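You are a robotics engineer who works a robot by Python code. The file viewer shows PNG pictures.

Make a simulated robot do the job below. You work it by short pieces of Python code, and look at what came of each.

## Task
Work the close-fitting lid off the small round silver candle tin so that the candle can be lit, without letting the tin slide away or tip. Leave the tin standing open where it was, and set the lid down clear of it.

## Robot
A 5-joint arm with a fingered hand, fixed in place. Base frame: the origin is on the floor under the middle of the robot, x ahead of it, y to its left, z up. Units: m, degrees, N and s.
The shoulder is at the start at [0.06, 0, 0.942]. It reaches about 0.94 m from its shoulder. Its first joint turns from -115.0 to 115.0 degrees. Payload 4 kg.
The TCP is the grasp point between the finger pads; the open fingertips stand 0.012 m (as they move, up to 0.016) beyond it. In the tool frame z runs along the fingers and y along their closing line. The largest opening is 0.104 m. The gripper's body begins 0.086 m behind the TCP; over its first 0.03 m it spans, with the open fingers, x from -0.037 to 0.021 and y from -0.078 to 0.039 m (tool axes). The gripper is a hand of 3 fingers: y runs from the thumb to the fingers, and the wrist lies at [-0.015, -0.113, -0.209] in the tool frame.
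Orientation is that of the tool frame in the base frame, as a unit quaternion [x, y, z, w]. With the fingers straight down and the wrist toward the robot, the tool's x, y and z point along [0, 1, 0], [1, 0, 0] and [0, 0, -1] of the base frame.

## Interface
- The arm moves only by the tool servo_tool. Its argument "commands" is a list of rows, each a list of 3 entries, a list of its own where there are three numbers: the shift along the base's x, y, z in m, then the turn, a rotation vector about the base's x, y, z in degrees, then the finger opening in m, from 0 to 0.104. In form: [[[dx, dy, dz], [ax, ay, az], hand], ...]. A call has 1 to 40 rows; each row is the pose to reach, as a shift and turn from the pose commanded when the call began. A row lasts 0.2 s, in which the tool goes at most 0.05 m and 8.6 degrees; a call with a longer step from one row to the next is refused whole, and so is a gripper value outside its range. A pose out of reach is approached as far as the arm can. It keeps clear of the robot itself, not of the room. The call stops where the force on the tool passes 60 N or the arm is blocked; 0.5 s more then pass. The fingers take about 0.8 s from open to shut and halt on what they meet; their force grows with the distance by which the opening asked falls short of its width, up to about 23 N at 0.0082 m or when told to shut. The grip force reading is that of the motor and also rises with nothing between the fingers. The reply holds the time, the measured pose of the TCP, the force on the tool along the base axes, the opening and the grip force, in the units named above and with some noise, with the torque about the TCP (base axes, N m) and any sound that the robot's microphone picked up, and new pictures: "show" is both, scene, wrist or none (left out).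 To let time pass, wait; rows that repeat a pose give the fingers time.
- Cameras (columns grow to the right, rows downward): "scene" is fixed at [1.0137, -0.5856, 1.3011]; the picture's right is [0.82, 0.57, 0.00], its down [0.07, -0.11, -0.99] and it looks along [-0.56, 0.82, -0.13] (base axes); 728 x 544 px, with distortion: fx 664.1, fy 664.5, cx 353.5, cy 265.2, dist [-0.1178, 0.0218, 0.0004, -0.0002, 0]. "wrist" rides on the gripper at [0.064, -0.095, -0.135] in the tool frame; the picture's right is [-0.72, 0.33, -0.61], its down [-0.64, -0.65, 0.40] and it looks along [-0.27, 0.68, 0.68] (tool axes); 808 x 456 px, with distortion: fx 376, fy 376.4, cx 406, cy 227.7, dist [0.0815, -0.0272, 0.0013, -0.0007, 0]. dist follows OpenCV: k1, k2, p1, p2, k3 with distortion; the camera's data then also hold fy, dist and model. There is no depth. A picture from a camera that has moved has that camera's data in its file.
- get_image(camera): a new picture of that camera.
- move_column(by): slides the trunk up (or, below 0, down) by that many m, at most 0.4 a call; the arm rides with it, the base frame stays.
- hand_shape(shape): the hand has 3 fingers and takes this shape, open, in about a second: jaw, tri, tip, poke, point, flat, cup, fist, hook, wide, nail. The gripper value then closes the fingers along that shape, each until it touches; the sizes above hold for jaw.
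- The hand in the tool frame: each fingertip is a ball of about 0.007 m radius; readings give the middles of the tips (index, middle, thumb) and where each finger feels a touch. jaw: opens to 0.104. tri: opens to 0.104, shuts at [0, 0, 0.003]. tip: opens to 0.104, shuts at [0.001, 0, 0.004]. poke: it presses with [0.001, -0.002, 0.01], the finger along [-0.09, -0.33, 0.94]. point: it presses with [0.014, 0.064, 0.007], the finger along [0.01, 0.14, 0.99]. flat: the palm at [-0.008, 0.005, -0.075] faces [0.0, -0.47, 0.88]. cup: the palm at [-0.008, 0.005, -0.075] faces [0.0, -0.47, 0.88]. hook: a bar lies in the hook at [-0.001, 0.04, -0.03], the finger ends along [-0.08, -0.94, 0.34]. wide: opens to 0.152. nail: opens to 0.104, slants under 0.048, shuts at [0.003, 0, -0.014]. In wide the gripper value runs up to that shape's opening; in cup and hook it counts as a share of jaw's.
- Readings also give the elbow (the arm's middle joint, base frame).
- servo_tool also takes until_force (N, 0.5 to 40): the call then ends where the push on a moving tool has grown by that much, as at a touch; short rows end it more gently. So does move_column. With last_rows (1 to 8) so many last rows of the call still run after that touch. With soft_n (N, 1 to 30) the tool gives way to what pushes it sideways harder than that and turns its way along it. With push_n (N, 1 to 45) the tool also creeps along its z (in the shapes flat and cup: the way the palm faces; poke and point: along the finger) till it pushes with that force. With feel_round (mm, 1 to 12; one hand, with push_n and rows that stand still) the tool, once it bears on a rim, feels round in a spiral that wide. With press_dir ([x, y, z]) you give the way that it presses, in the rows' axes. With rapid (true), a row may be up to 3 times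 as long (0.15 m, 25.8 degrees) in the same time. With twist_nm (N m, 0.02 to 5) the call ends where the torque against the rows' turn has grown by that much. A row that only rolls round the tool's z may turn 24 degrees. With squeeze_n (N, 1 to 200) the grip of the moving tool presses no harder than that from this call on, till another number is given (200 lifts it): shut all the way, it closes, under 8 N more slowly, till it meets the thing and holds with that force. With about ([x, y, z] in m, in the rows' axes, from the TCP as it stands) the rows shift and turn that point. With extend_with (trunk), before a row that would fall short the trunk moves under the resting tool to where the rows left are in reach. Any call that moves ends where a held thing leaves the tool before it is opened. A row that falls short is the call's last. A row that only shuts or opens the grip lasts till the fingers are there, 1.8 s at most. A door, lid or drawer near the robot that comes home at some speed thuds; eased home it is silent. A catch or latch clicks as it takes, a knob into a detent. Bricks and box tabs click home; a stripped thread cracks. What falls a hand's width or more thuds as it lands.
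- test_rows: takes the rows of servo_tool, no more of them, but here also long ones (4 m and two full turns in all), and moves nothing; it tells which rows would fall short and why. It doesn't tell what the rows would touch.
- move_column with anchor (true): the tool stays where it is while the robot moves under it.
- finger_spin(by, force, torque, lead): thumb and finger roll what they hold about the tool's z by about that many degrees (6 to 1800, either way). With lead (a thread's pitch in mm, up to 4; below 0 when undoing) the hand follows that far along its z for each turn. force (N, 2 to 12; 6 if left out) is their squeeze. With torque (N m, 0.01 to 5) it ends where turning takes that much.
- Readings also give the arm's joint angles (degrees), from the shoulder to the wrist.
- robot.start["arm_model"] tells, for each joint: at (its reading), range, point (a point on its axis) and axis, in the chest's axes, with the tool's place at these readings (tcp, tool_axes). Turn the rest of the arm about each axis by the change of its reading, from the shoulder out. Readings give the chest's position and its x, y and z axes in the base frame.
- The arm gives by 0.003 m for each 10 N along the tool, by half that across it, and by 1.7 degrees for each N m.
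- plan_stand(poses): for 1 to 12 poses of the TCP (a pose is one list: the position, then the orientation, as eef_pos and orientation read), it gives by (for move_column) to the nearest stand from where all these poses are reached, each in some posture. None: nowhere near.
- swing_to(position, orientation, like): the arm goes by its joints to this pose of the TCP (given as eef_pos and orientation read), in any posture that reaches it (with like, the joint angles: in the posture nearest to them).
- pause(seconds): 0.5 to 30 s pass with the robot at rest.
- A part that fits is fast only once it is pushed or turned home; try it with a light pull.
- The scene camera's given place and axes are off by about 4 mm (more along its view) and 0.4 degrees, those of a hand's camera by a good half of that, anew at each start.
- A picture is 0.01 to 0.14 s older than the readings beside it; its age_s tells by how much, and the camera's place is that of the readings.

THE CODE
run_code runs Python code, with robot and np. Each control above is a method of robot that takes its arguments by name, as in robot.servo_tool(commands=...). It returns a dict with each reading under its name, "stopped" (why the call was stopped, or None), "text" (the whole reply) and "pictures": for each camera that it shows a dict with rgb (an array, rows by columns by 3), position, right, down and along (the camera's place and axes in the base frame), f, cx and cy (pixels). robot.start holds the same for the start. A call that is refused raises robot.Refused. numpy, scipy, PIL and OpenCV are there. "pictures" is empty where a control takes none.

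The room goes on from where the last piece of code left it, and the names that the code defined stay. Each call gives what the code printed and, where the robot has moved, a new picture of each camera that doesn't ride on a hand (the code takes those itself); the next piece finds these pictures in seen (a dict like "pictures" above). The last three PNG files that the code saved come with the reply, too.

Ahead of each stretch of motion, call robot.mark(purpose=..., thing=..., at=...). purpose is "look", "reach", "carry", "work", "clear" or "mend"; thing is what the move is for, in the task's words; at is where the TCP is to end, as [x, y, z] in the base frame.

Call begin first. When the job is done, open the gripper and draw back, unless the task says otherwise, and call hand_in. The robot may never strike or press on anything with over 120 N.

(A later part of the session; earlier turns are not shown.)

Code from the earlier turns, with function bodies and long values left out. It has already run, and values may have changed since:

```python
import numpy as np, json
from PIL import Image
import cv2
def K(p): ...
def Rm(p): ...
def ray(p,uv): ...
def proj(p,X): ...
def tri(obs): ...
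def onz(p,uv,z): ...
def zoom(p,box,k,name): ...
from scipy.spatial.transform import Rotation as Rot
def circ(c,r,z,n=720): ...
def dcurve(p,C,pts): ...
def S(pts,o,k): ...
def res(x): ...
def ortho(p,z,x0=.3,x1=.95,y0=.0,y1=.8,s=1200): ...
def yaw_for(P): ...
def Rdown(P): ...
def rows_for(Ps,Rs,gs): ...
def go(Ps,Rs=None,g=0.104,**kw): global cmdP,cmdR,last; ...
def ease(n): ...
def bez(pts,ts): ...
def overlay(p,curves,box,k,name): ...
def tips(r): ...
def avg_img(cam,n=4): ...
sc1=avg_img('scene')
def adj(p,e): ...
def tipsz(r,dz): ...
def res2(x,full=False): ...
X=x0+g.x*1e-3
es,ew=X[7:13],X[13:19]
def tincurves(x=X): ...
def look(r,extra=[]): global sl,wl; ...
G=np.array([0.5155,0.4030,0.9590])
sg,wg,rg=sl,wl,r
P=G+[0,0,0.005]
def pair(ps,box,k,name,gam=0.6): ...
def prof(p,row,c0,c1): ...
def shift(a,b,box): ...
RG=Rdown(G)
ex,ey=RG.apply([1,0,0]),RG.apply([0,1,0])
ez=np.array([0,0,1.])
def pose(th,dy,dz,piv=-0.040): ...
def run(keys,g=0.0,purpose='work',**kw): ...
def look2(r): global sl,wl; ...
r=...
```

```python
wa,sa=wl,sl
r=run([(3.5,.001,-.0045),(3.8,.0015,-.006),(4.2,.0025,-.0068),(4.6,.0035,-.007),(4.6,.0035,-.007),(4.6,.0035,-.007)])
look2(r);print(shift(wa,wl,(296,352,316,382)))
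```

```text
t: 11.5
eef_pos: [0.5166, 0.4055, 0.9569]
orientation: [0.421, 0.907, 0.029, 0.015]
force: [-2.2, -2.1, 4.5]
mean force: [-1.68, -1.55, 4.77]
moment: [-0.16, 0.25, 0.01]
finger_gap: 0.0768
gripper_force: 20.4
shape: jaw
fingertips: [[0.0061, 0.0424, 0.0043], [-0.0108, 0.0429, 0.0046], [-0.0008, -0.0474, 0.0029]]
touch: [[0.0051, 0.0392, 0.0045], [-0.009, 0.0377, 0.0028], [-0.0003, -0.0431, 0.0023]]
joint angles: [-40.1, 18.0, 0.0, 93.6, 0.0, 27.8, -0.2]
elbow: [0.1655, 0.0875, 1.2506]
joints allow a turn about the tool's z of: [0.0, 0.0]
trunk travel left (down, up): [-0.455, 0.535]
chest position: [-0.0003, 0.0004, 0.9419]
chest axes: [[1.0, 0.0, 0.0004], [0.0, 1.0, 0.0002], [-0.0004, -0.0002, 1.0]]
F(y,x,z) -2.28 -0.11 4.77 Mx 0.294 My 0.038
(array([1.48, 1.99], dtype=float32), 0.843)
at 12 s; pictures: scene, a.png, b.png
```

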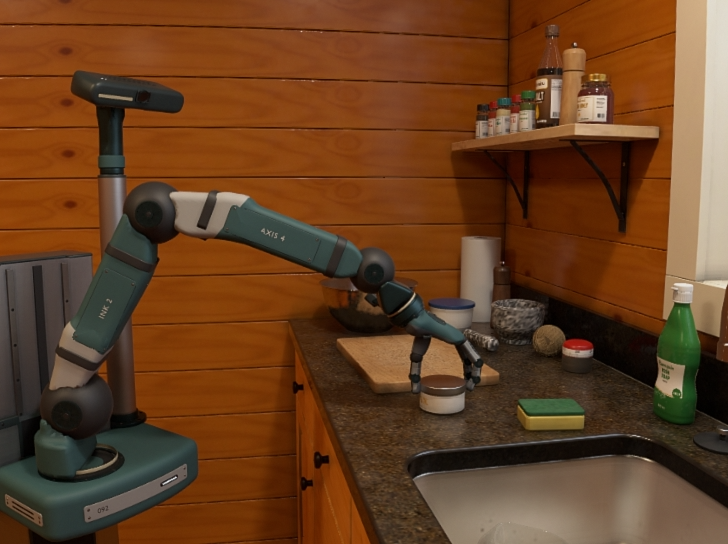

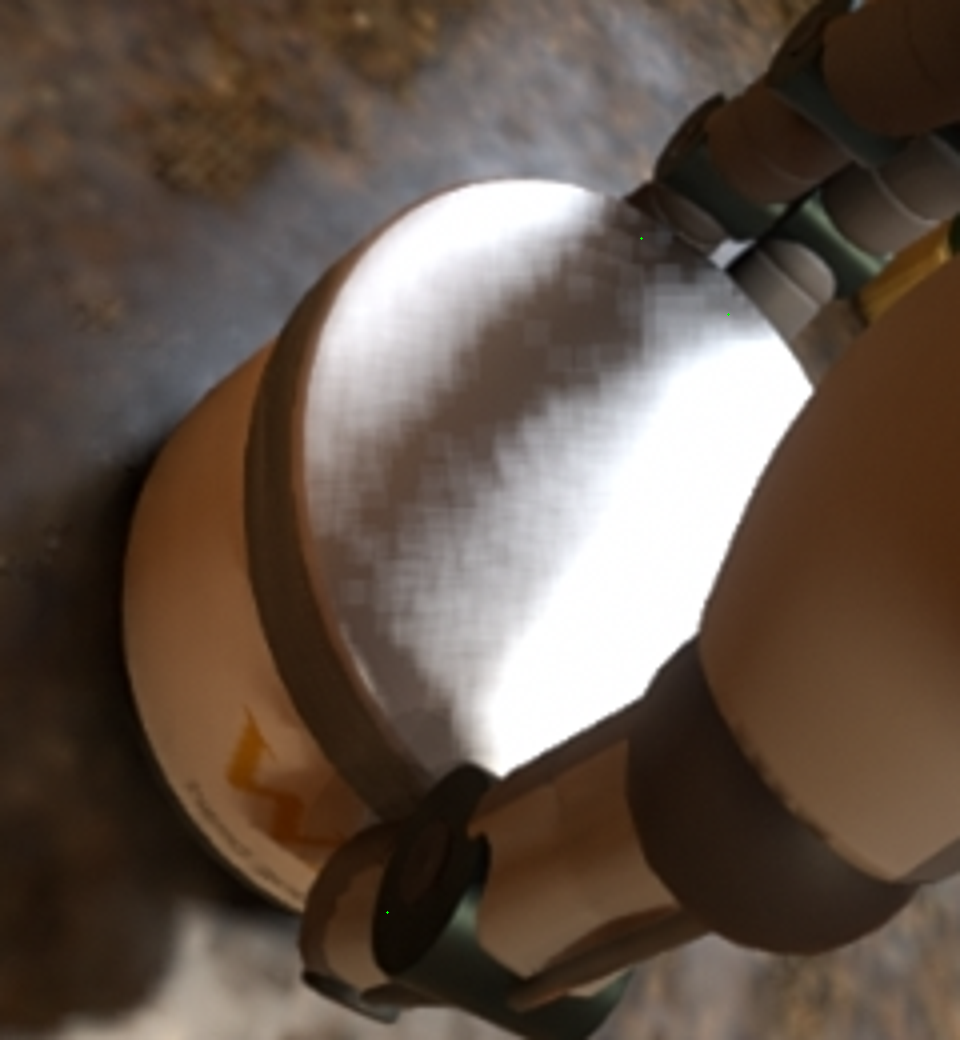

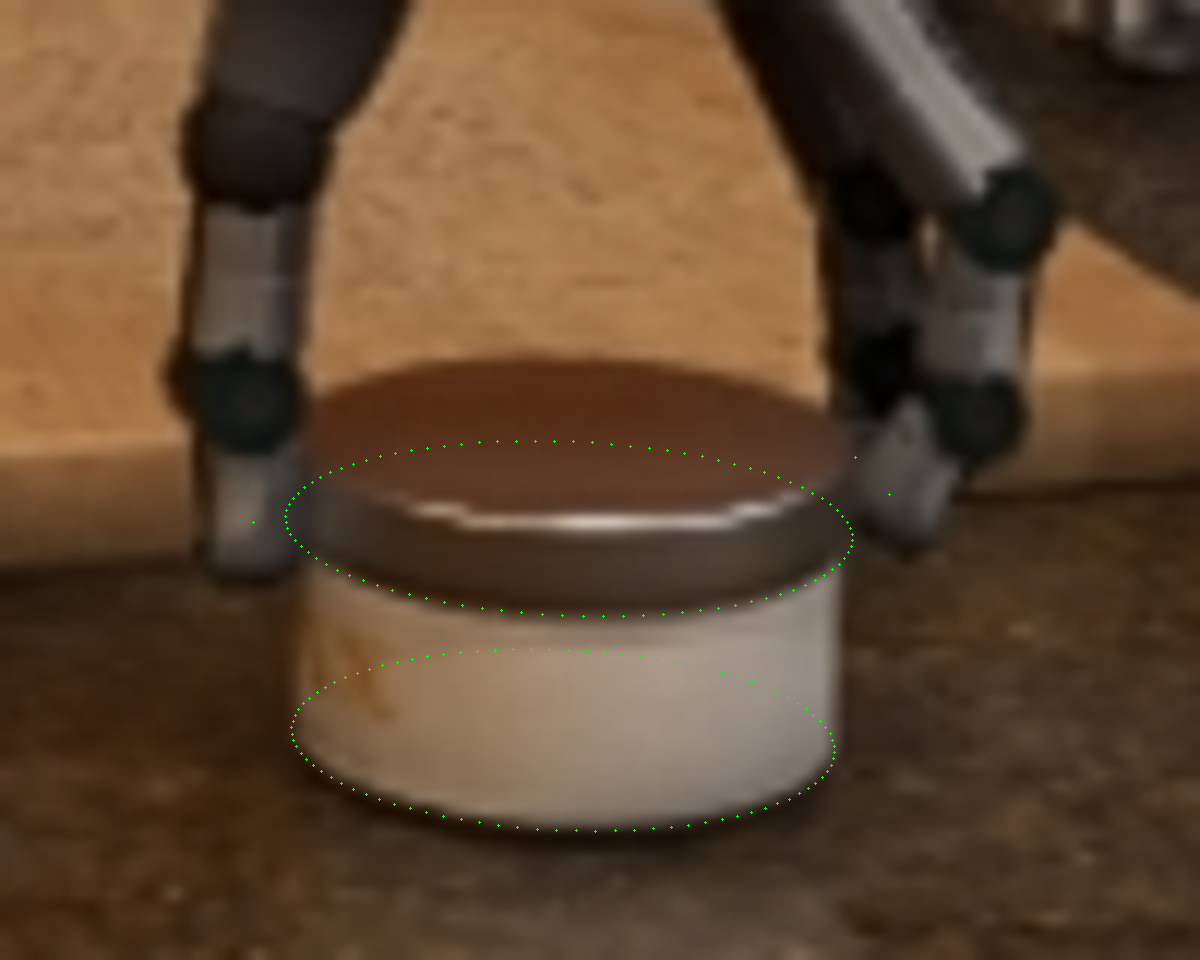

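```python
wb,sb=wl,sl
from scipy.ndimage import map_coordinates, gaussian_filter
def gray(p): return gaussian_filter((p['rgb'].astype(float)).mean(2),0.5)
def edge_col(G_,c,y0,y1,sgn):
    ys=np.arange(y0,y1,0.05); v=map_coordinates(G_,[ys,np.full_like(ys,c)],order=3); d=sgn*np.gradient(v); return ys[np.argmax(d)]
def meas(p,dx=0):
    G_=gray(p); out=[]
    cols=np.array([424,428,434,442,450,456,460])
    for c in cols:
        ref=[proj(sc1a,C) for C in refC]
        o=[]
        for uv,sg_,front in zip(ref,(-1,1,-1),(False,True,True)):
            m=(uv[:,1]>uv[:,1].mean()+ (uv[:,0]-442)*0.035) if front else (uv[:,1]<uv[:,1].mean()+(uv[:,0]-442)*0.035)
            u=uv[m]; y=u[np.argmin(abs(u[:,0]-c)),1]
            o.append(np.mean([edge_col(G_,c+dx+k,y-4,y+2.5,sg_) for k in (-1,0,1)]))
        out.append(o)
    return np.array(out).T
sc1a=adj(sc1,es);refC=[circ(X,X[3],X[2]),circ(X,X[3],X[4]),circ(X,X[6],X[5])]
m0=meas(sc1)
np.set_printoptions(precision=2,suppress=True,linewidth=150)
for nm,p,dx in (('grip',sg,-.7),('pry1',sa,-.9),('pry2',sb,0.2)):
    print(nm);print((m0-meas(p,dx))*1.75)
pair([sc1,sa,sb],(410,365,475,420),8,'a.png',0.7)
pair([wg,wa,wb],(270,230,350,410),6,'b.png')
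```

```text
grip
[[ 0.12  0.09  0.03  0.03  0.29 -0.06 -0.03]
 [ 0.    0.09  0.    0.06  0.    0.09  0.09]
 [ 0.    0.06  0.03  0.06  0.12  0.12  0.23]]
pry1
[[ 0.79  1.02  1.23  1.66  1.81  1.66  1.63]
 [-0.15  0.18  0.38  0.64  1.37  1.69  2.13]
 [ 0.38  0.47  0.26  1.23  1.46  1.78  1.81]]
pry2
[[ 0.29  0.53  0.12  0.2   1.08  0.61  0.38]
 [-0.03  0.23  0.2   0.32  0.47  0.44  0.64]
 [ 0.15  0.26  0.12  0.18  0.67  0.64  0.73]]
at 12 s; pictures: a.png, b.png
```

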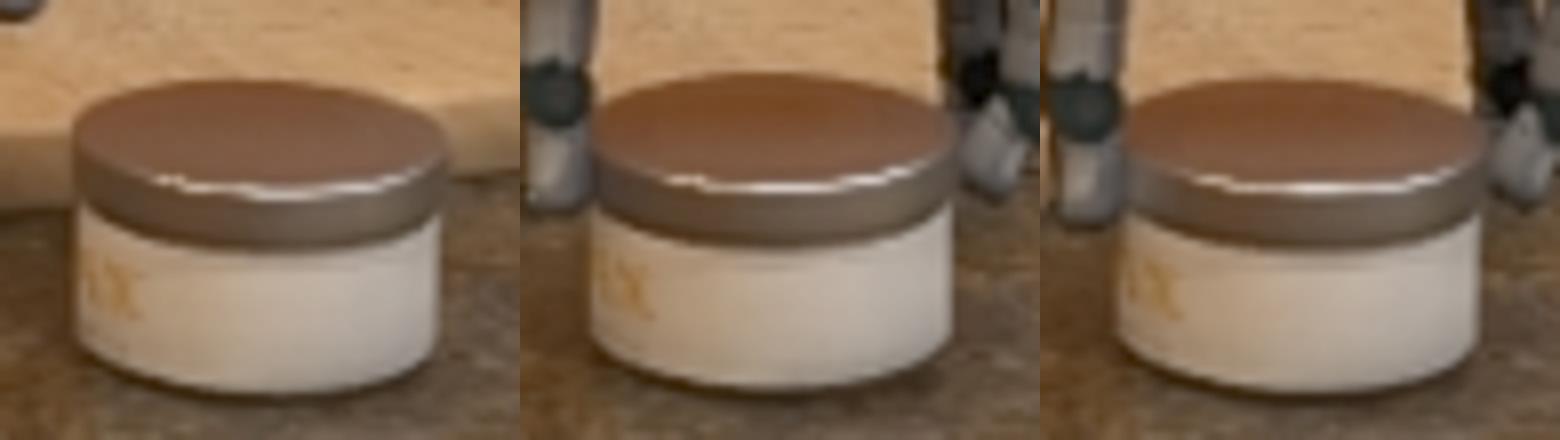

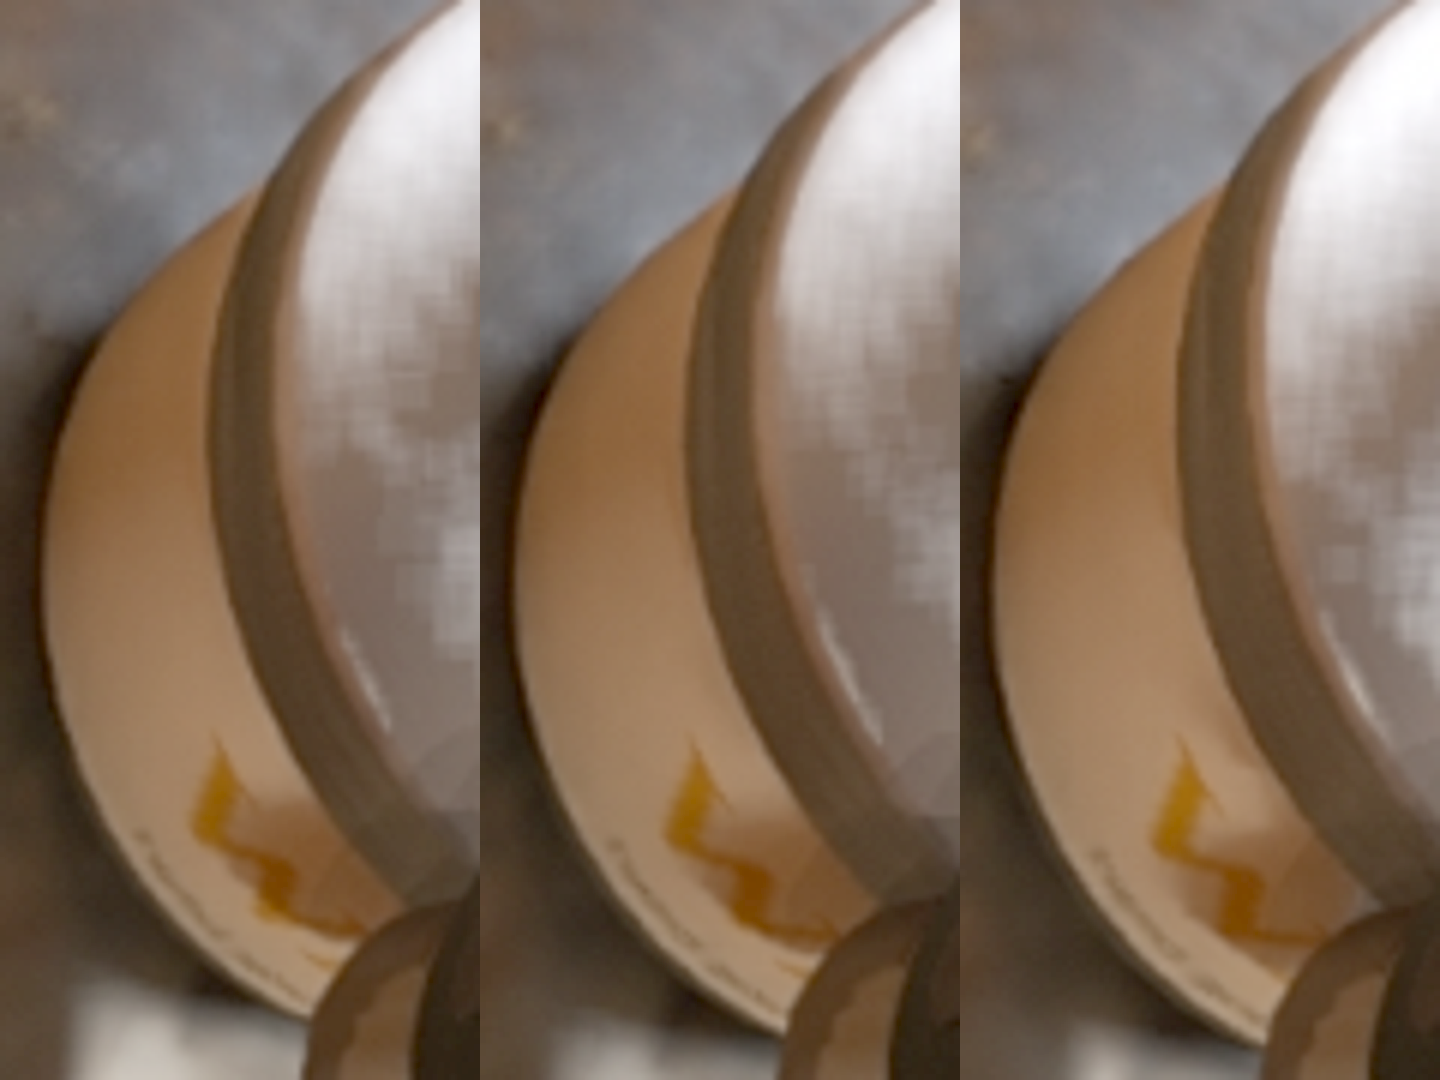

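```python
r=run([(4.6,.0035,-.007),(2.3,.002,-.002),(0,.001,.003),(0,.001,.003),(0,.001,.003)],g=[.088,.088,.088,0,0],purpose='mend',squeeze_n=3.5)
wg2=adj(avg_img('wrist',2),ew);sg2=adj(avg_img('scene',3),es)
print(tips(r).round(4))
if r['gripper_force']>2 and 0.076<r['finger_gap']<0.087:
    r=run([(0,.001,.003+.001*i) for i in (1,2,3,4,5,5,5)])
look2(r);print((m0-meas(sl))*1.75)
```

```text
t: 15.1
eef_pos: [0.5168, 0.4032, 0.9613]
orientation: [0.422, 0.907, -0.001, 0.0]
force: [-1.1, -0.5, -0.2]
mean force: [-0.4, -0.09, -0.36]
moment: [-0.01, 0.04, 0.03]
finger_gap: 0.0781
gripper_force: 4.0
shape: jaw
fingertips: [[0.0059, 0.0468, 0.0041], [-0.0116, 0.0457, 0.0039], [0.0004, -0.0461, 0.0025]]
touch: [[0.0045, 0.0405, 0.0039], [-0.009, 0.0419, 0.0034], [-0.0001, -0.04, 0.003]]
joint angles: [-40.1, 19.4, 0.0, 89.4, 0.0, 34.3, 0.0]
elbow: [0.1735, 0.0961, 1.248]
joints allow a turn about the tool's z of: [0.0, 0.0]
trunk travel left (down, up): [-0.455, 0.535]
chest position: [-0.0, 0.0007, 0.9419]
chest axes: [[1.0, 0.0, 0.0], [0.0, 1.0, -0.0002], [0.0, 0.0002, 1.0]]
F(y,x,z) -0.36 0.19 -0.36 Mx 0.037 My 0.018
[[0.55 0.44 0.96]
 [0.56 0.42 0.96]
 [0.48 0.37 0.96]]
t: 16.5
eef_pos: [0.517, 0.4041, 0.9646]
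orientation: [0.422, 0.907, -0.001, 0.0]
force: [-0.1, -0.5, -1.6]
mean force: [0.3, 0.01, -1.08]
moment: [0.02, -0.04, 0.0]
finger_gap: 0.0785
gripper_force: 3.6
shape: jaw
fingertips: [[0.0059, 0.0468, 0.0041], [-0.0116, 0.0457, 0.0039], [0.0004, -0.0461, 0.0025]]
touch: [[0.0058, 0.0409, 0.0038], [-0.0088, 0.0409, 0.0039], [0.0002, -0.0407, 0.0029]]
joint angles: [-40.1, 19.3, 0.0, 88.8, 0.0, 34.9, 0.0]
elbow: [0.1711, 0.0975, 1.251]
joints allow a turn about the tool's z of: [0.0, 0.0]
trunk travel left (down, up): [-0.455, 0.535]
chest position: [0.0001, 0.0007, 0.9419]
chest axes: [[1.0, 0.0, -0.0001], [0.0, 1.0, -0.0003], [0.0001, 0.0003, 1.0]]
F(y,x,z) 0.24 -0.19 -1.08 Mx -0.043 My -0.01
[[2.6  2.77 2.74 3.24 3.27 3.18 3.56]
 [4.64 4.78 4.38 4.23 3.94 3.5  3.35]
 [4.43 4.35 4.29 4.49 4.55 3.73 3.09]]
at 17 s; pictures: scene, a.png, b.png
```

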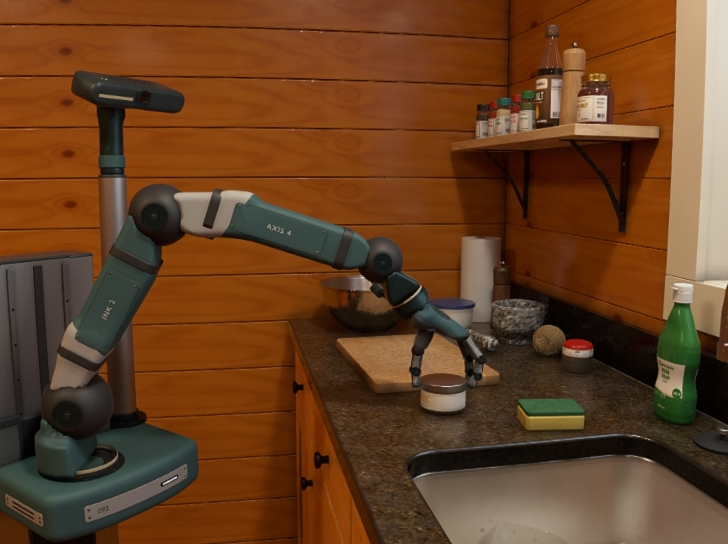

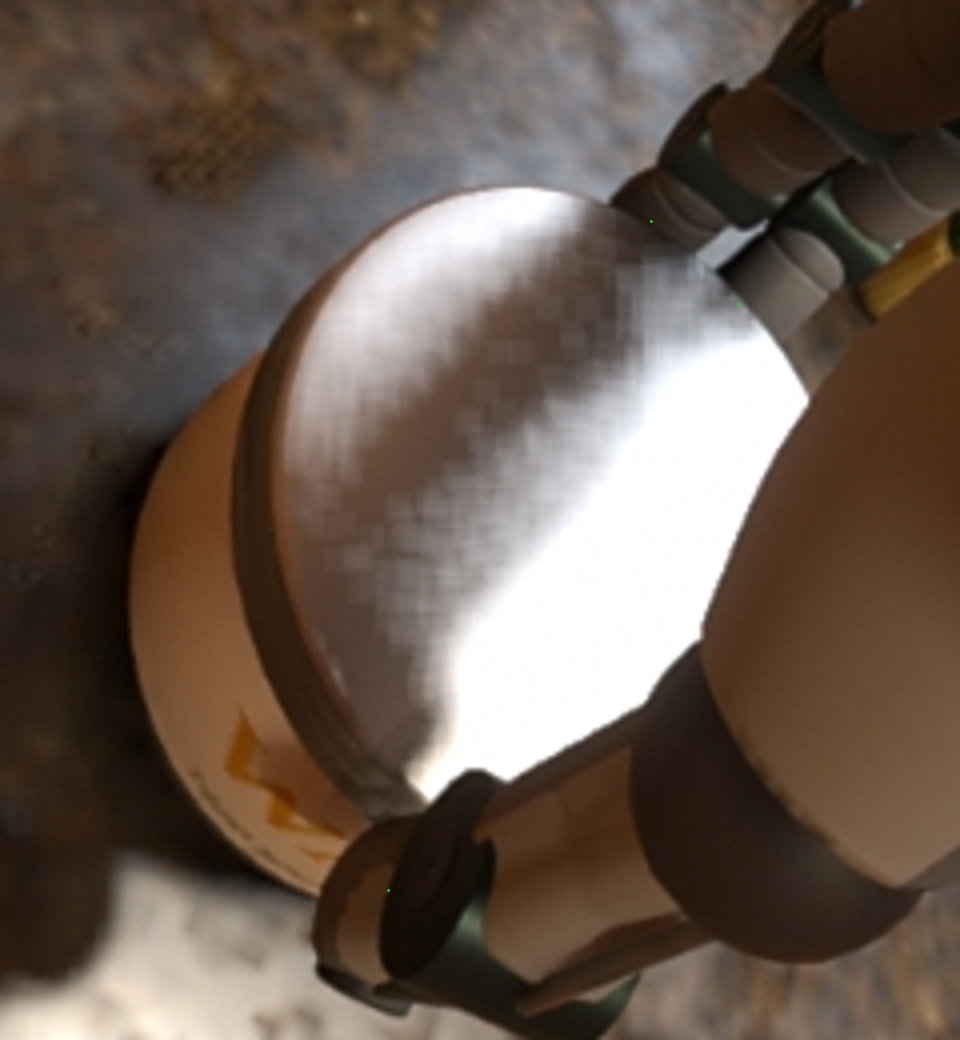

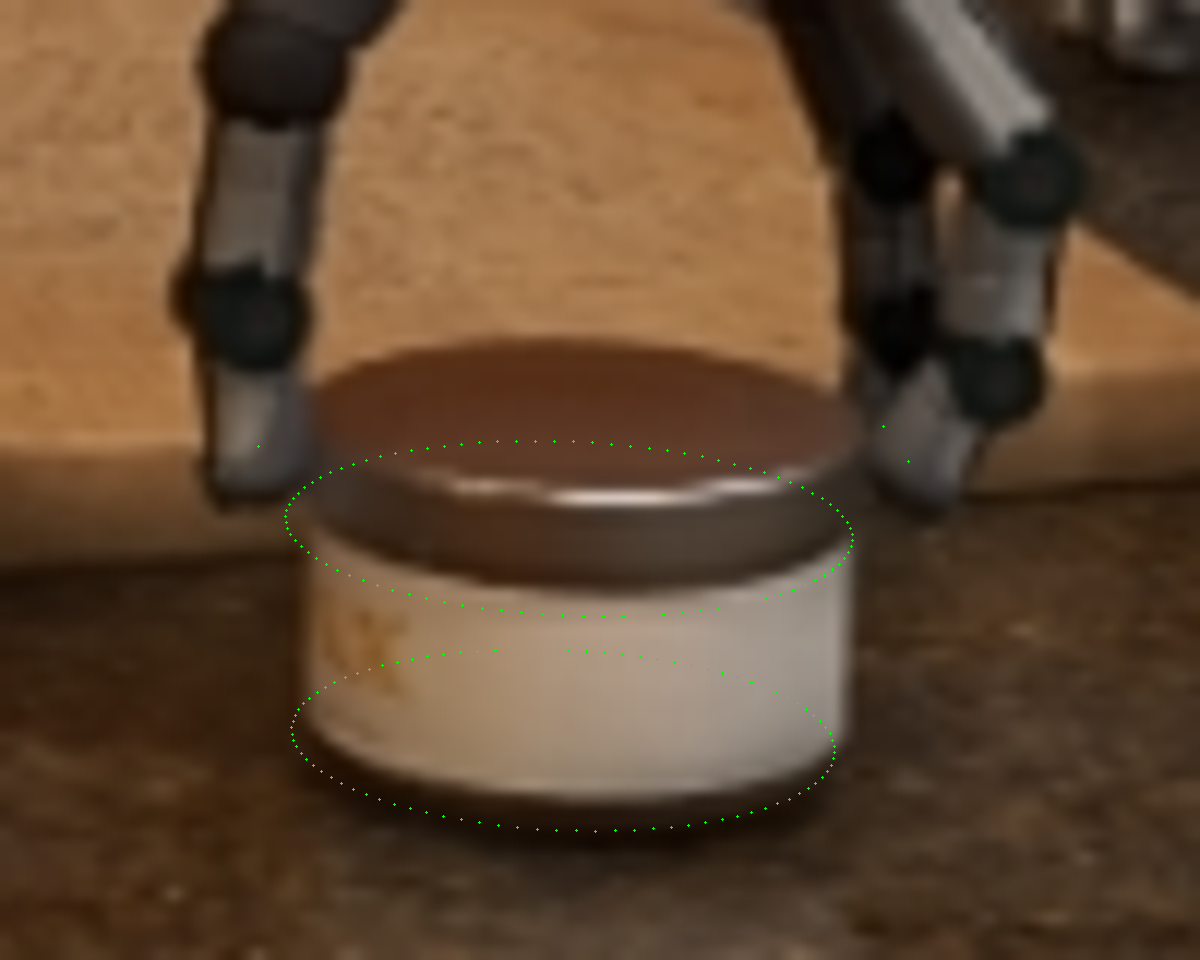

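```python
np.set_printoptions(precision=4,suppress=True,linewidth=150)
r=run([(0,0,.005,0),(0,-.002,.003,0),(0,-.002,.003,0),(-4,-.0018,.003,0),(-8,-.0014,.0028,0),(-10.5,-.001,.0025,0),(-10.5,-.001,.0025,0)],g=[0,0,.087,.087,.087,.087,.087],purpose='mend')
print(tips(r)); print([(t-np.r_[X[:2],0])@ey for t in tips(r)])
look2(r);print((m0-meas(sl))*1.75)
```

```text
t: 19.0
eef_pos: [0.5147, 0.403, 0.9615]
orientation: [0.42, 0.903, -0.081, -0.038]
force: [0.4, 0.1, -0.9]
moment: [-0.01, -0.02, 0.01]
finger_gap: 0.0858
gripper_force: 0.1
shape: jaw
fingertips: [[0.0067, 0.0502, 0.0049], [-0.0116, 0.0513, 0.0039], [0.0004, -0.0514, 0.004]]
joint angles: [-40.1, 25.3, 0.0, 78.0, 0.0, 49.9, 0.0]
elbow: [0.1976, 0.1137, 1.2321]
joints allow a turn about the tool's z of: [0.0, 0.0]
trunk travel left (down, up): [-0.455, 0.535]
chest position: [-0.0, 0.0006, 0.9419]
chest axes: [[1.0, 0.0, 0.0], [0.0, 1.0, -0.0002], [0.0, 0.0002, 1.0]]
F(y,x,z) 0.37 -0.18 -0.9 Mx -0.009 My -0.021
[[0.5475 0.4394 0.9477]
 [0.5602 0.4262 0.9485]
 [0.4752 0.3703 0.9667]]
[np.float64(0.04711564506174504), np.float64(0.04839477922390059), np.float64(-0.05269060396771227)]
[[ 0.35    0.1458  0.      0.     -0.0583 -0.2917 -0.2917]
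 [-0.4667 -0.2917 -0.3792 -0.0292  0.0583  0.0875  0.2625]
 [-0.525  -0.3208 -0.175  -0.0583  0.0583  0.3208  0.7292]]
at 19 s; pictures: scene, a.png, b.png
```

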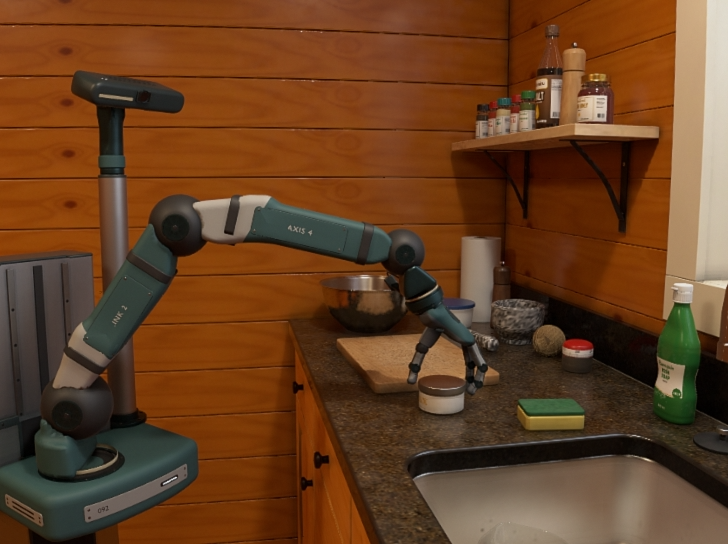

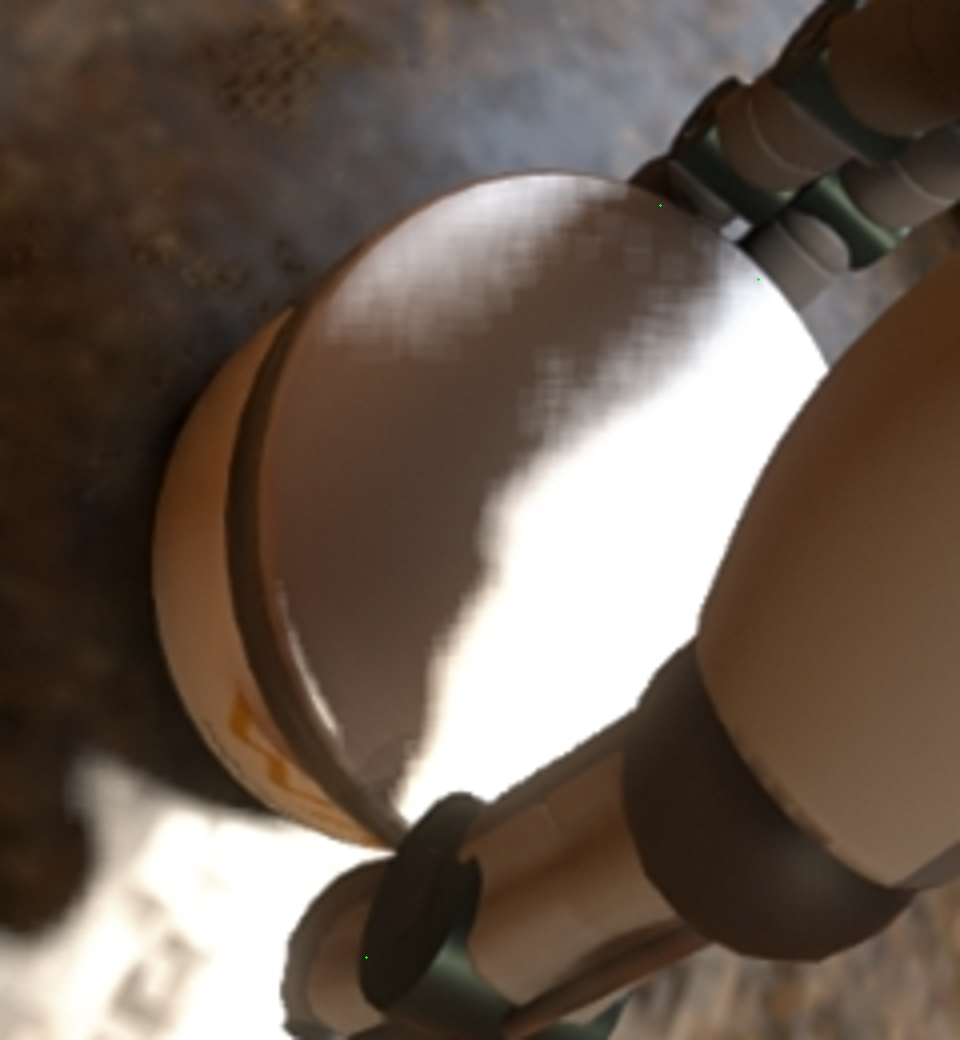

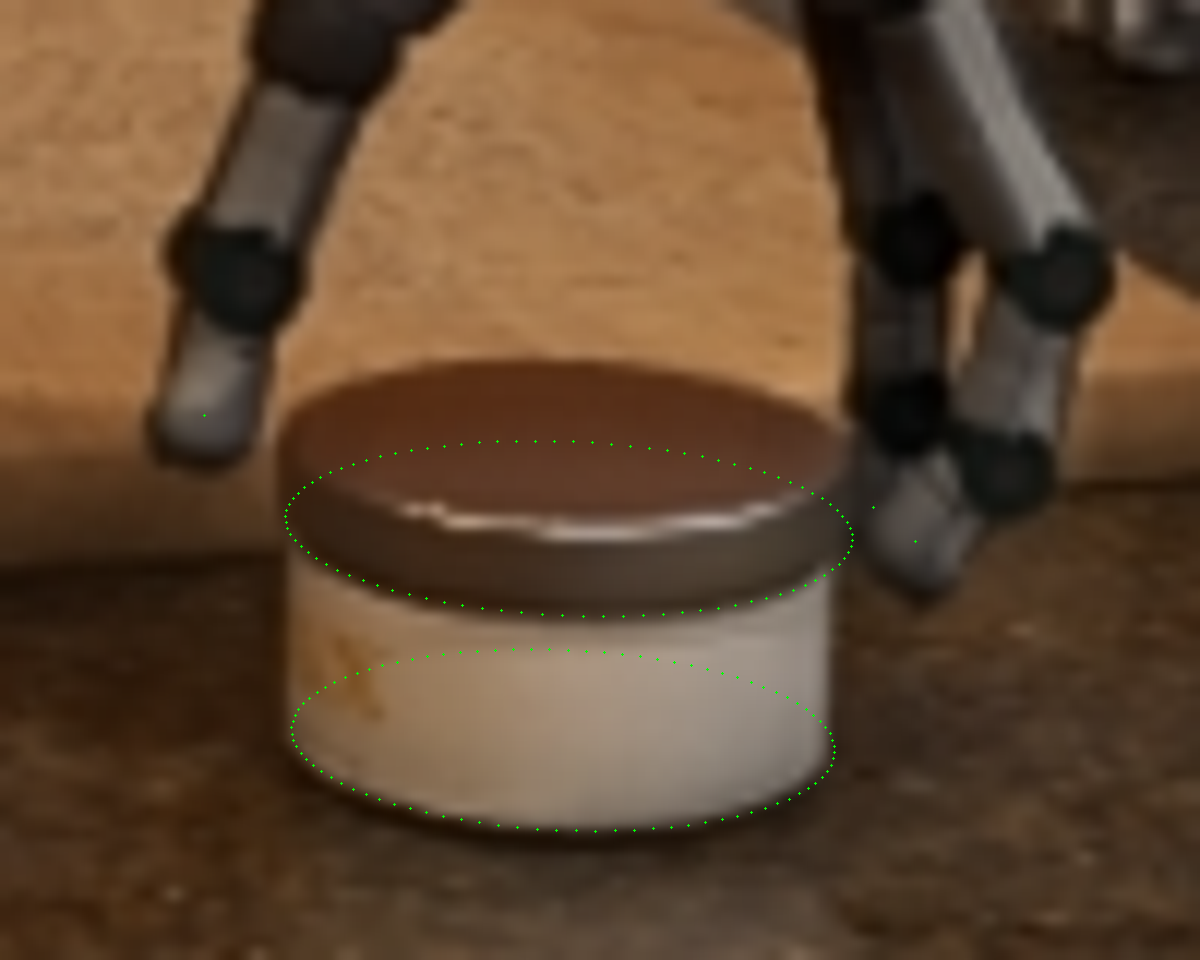

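```python
B,RB=pose(-10.5,-.001,.0025,0); A2=B+RB.apply([0,-0.045,0.003])
def pose2(th,dy,dz):
    Q=Rot.from_rotvec(np.cross(ey,ez)*np.radians(th)); return A2+Q.apply(B-A2)+dy*ey+dz*ez,Q*RB
def run2(keys,g,purpose='work',**kw):
    pr=[pose2(*k) for k in keys]
    robot.mark(purpose=purpose,thing='lid of the candle tin',at=pr[-1][0].tolist())
    r=go([a for a,b in pr],[b for a,b in pr],g=g,**kw)
    F=np.array(r.get('mean force',r['force']));M=np.array(r['moment'])
    print('F(y,x,z)',round(F@ey,2),round(F@ex,2),F[2],'Mx',round(M@ex,3),'My',round(M@ey,3))
    print('tips y,z',[(round(float((t-np.r_[X[:2],0])@ey),4),round(float(t[2]),4)) for t in tips(r)]); return r
r=run2([(0.3,0.0003,-.0003),(1,0.0005,-.0015),(1.2,0.0005,-.002),(1.2,0.0005,-.002),(1.2,0.0005,-.002)],g=[.081,.0755,.0755,.0755,.0755],squeeze_n=200)
look2(r);print((m0-meas(sl))*1.75)
```

```text
t: 20.5
eef_pos: [0.5141, 0.4022, 0.9599]
orientation: [0.42, 0.904, -0.076, -0.035]
force: [-1.4, 0.8, -0.6]
mean force: [-0.43, -0.38, 0.85]
moment: [-0.03, 0.09, 0.02]
finger_gap: 0.0757
gripper_force: 5.1
shape: jaw
fingertips: [[0.006, 0.0463, 0.0043], [-0.0112, 0.0455, 0.0048], [0.0002, -0.0443, 0.0027]]
touch: [[0.0058, 0.042, -0.0005], [-0.0098, 0.0417, 0.0006], [0.0008, -0.0387, 0.0047]]
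joint angles: [-40.1, 25.1, 0.0, 78.6, 0.0, 48.9, 0.0]
elbow: [0.1974, 0.1142, 1.2334]
joints allow a turn about the tool's z of: [0.0, 0.0]
trunk travel left (down, up): [-0.455, 0.535]
chest position: [-0.0, 0.0006, 0.9419]
chest axes: [[1.0, 0.0, 0.0], [0.0, 1.0, -0.0001], [0.0, 0.0001, 1.0]]
F(y,x,z) -0.57 -0.01 0.85 Mx 0.088 My 0.035
tips y,z [(0.0425, 0.9479), (0.0417, 0.9476), (-0.0465, 0.9646)]
[[-0.0583  0.0875  0.1167  0.4375  1.2542  1.0208  0.8167]
 [ 0.3208  0.4375  0.2917  0.3208  0.525   0.3208  0.35  ]
 [ 0.5833  0.4667  0.2042  0.175   0.5542  0.4958  0.3208]]
at 20 s; pictures: scene, a.png, b.png
```

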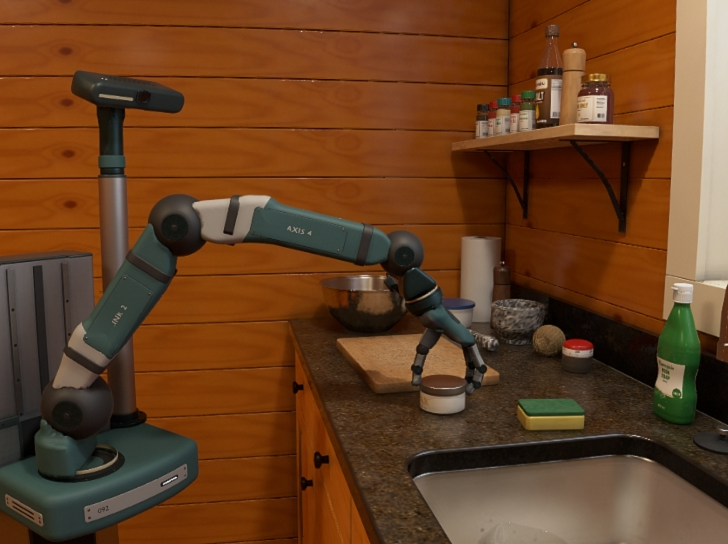

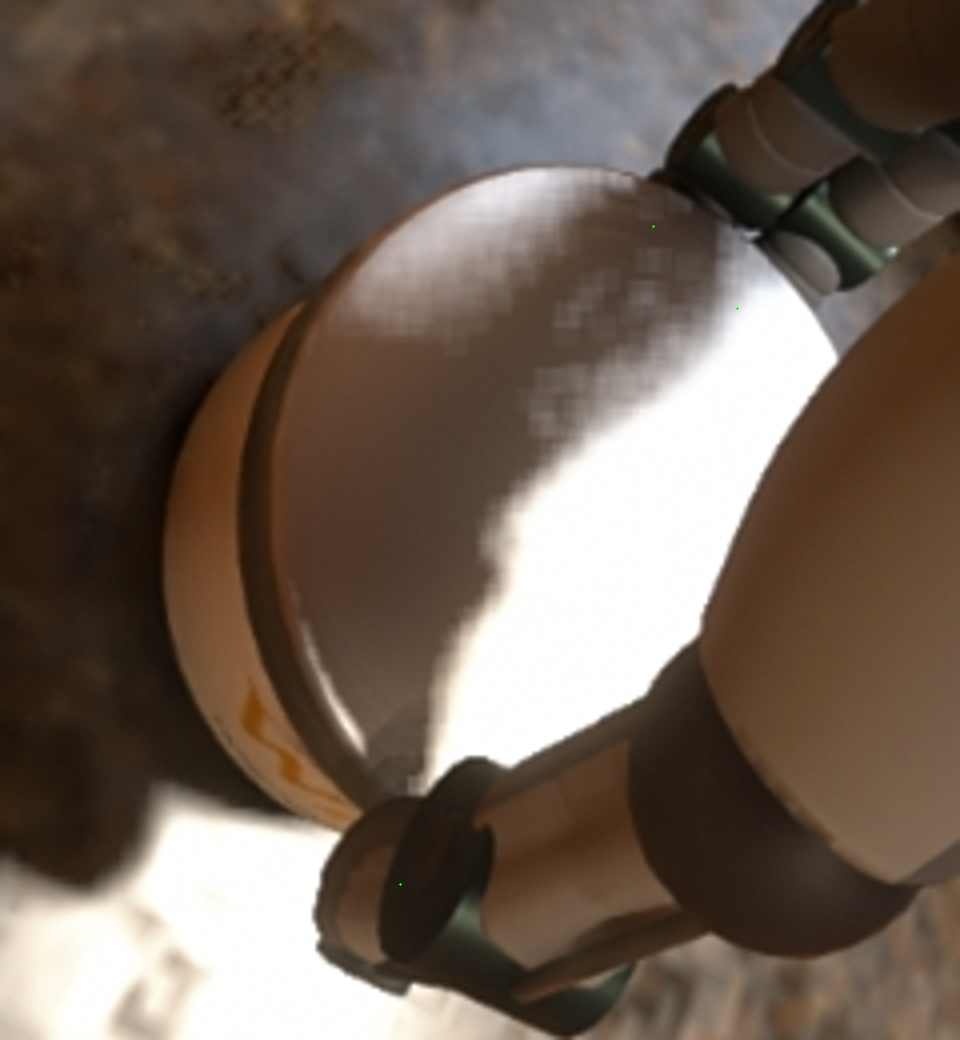

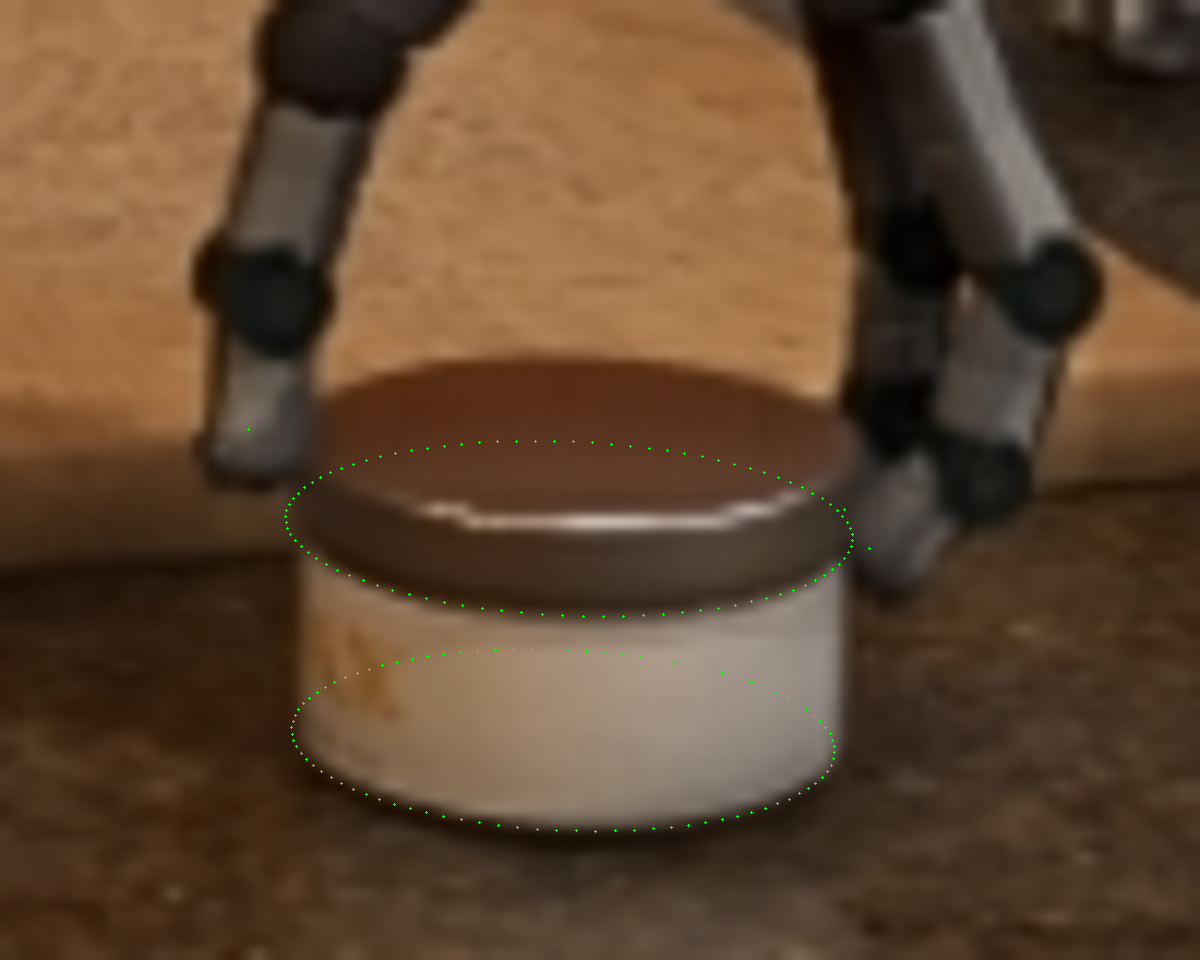

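```python
wc=wl
r=run2([(1.6,0.0005,-.003),(2.3,0.001,-.0045),(3.2,0.0018,-.0058),(4,0.0028,-.0065),(4,0.0028,-.0065),(4,0.0028,-.0065)],g=[.0715,.068,.068,.068,.068,.068])
look2(r);print((m0-meas(sl,1))*1.75)
```

```text
t: 22.2
eef_pos: [0.5166, 0.4046, 0.9606]
orientation: [0.42, 0.905, -0.056, -0.025]
force: [-0.4, -1.5, 4.5]
mean force: [-1.48, -1.09, 3.99]
moment: [-0.13, 0.26, 0.0]
finger_gap: 0.0764
gripper_force: 20.9
shape: jaw
fingertips: [[0.0062, 0.0453, 0.0034], [-0.0104, 0.044, 0.0036], [0.0002, -0.0443, 0.0027]]
touch: [[0.006, 0.0412, -0.0012], [-0.0099, 0.0402, -0.0012], [0.0002, -0.0395, 0.004]]
joint angles: [-40.1, 23.7, 0.0, 81.4, 0.0, 44.9, -0.1]
elbow: [0.19, 0.1087, 1.2374]
joints allow a turn about the tool's z of: [0.0, 0.0]
trunk travel left (down, up): [-0.455, 0.535]
chest position: [-0.0003, 0.0004, 0.9419]
chest axes: [[1.0, 0.0, 0.0004], [0.0, 1.0, 0.0002], [-0.0004, -0.0002, 1.0]]
F(y,x,z) -1.83 0.12 3.99 Mx 0.283 My 0.068
tips y,z [(0.0456, 0.9517), (0.0443, 0.9517), (-0.0432, 0.9633)]
[[0.5542 1.0208 1.4292 1.75   2.8583 2.5083 2.8292]
 [0.2042 0.6125 0.5542 1.3417 1.6917 2.0708 2.4792]
 [0.9917 0.9333 0.9042 1.575  1.75   2.1875 2.1875]]
at 22 s; pictures: scene, a.png, b.png
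```

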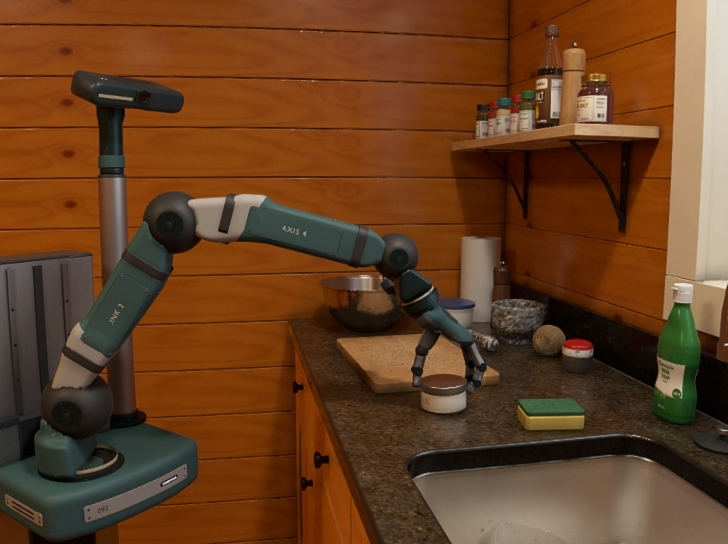

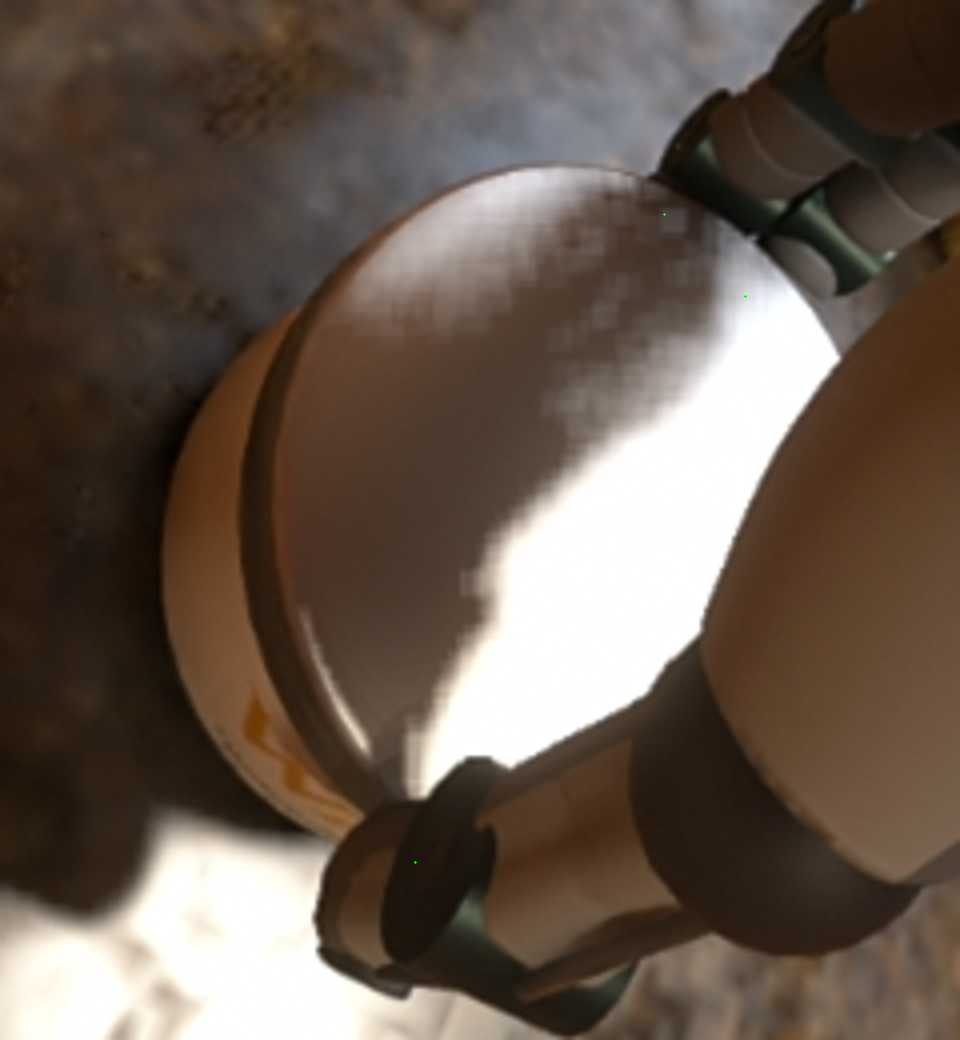

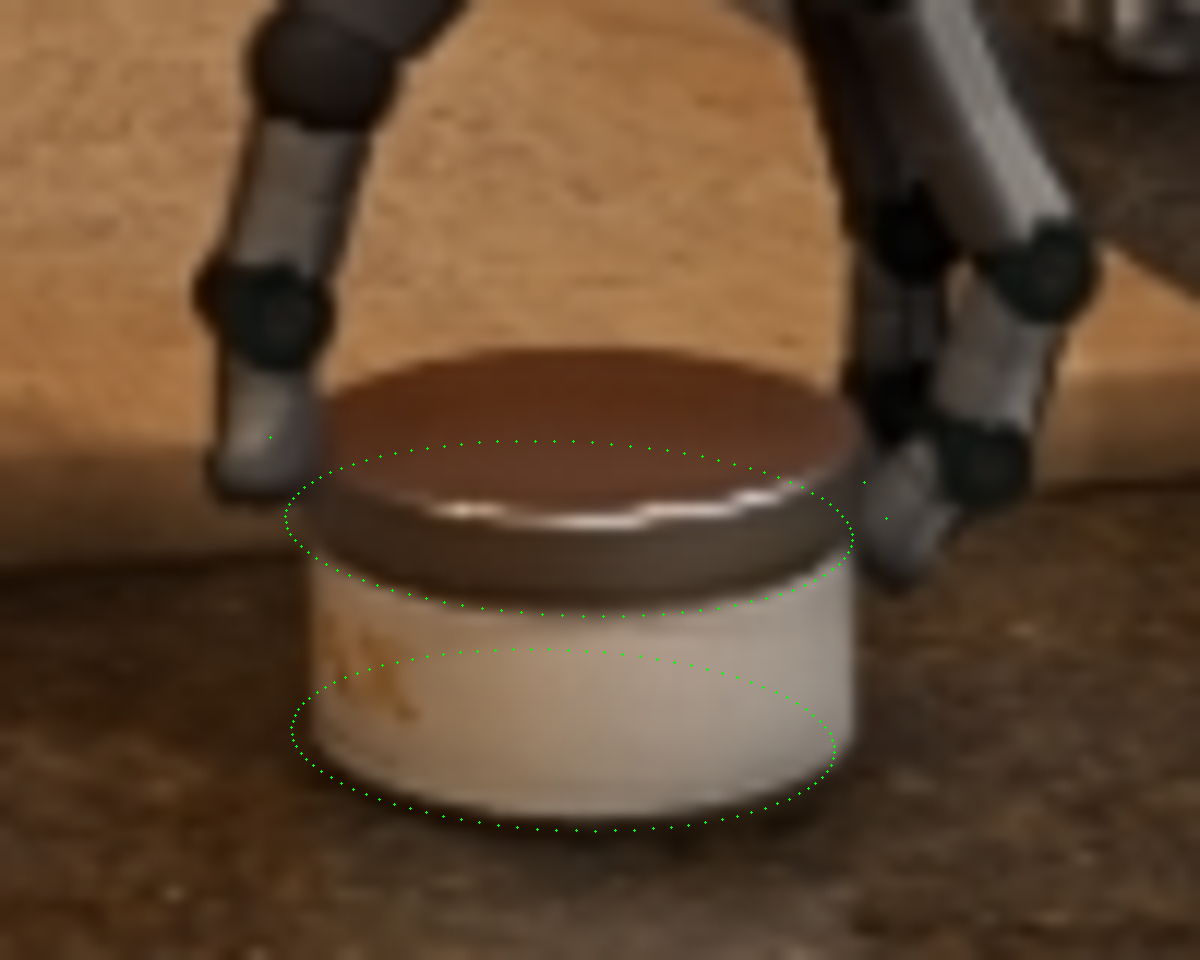

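```python
wd=wl
r=run2([(4.2,0.003,-.008),(4.5,0.0034,-.0095),(4.9,0.0042,-.0108),(5.2,0.005,-.0115),(5.2,0.005,-.0115),(5.2,0.005,-.0115)],g=0.065)
look2(r);print((m0-meas(sl,2))*1.75)
```

```text
t: 23.9
eef_pos: [0.5181, 0.4066, 0.9561]
orientation: [0.419, 0.906, -0.049, -0.022]
force: [-1.0, -2.2, 6.0]
mean force: [-1.26, -1.72, 5.33]
moment: [-0.16, 0.23, 0.07]
finger_gap: 0.071
gripper_force: 18.7
shape: jaw
fingertips: [[0.0062, 0.0453, 0.0034], [-0.0126, 0.0419, 0.0037], [-0.0006, -0.044, 0.0035]]
touch: [[0.0059, 0.042, -0.002], [-0.01, 0.0411, -0.0008], [-0.0002, -0.0402, 0.0009]]
joint angles: [-40.1, 23.6, 0.0, 82.5, 0.0, 42.9, -0.3]
elbow: [0.1889, 0.113, 1.237]
joints allow a turn about the tool's z of: [0.0, 0.0]
trunk travel left (down, up): [-0.455, 0.535]
chest position: [-0.0003, 0.0003, 0.9419]
chest axes: [[1.0, -0.0001, 0.0004], [0.0001, 1.0, 0.0003], [-0.0004, -0.0003, 1.0]]
F(y,x,z) -2.07 -0.51 5.33 Mx 0.279 My 0.026
tips y,z [(0.0482, 0.9479), (0.0448, 0.9479), (-0.0406, 0.9573)]
[[0.1458 0.2042 0.175  1.2833 1.4292 1.4292 1.4583]
 [0.7875 0.8458 0.5542 0.7583 1.1083 0.8458 0.7875]
 [1.1375 1.1375 0.5833 1.1667 1.2833 0.9917 0.7875]]
at 24 s; pictures: scene, a.png, b.png
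```

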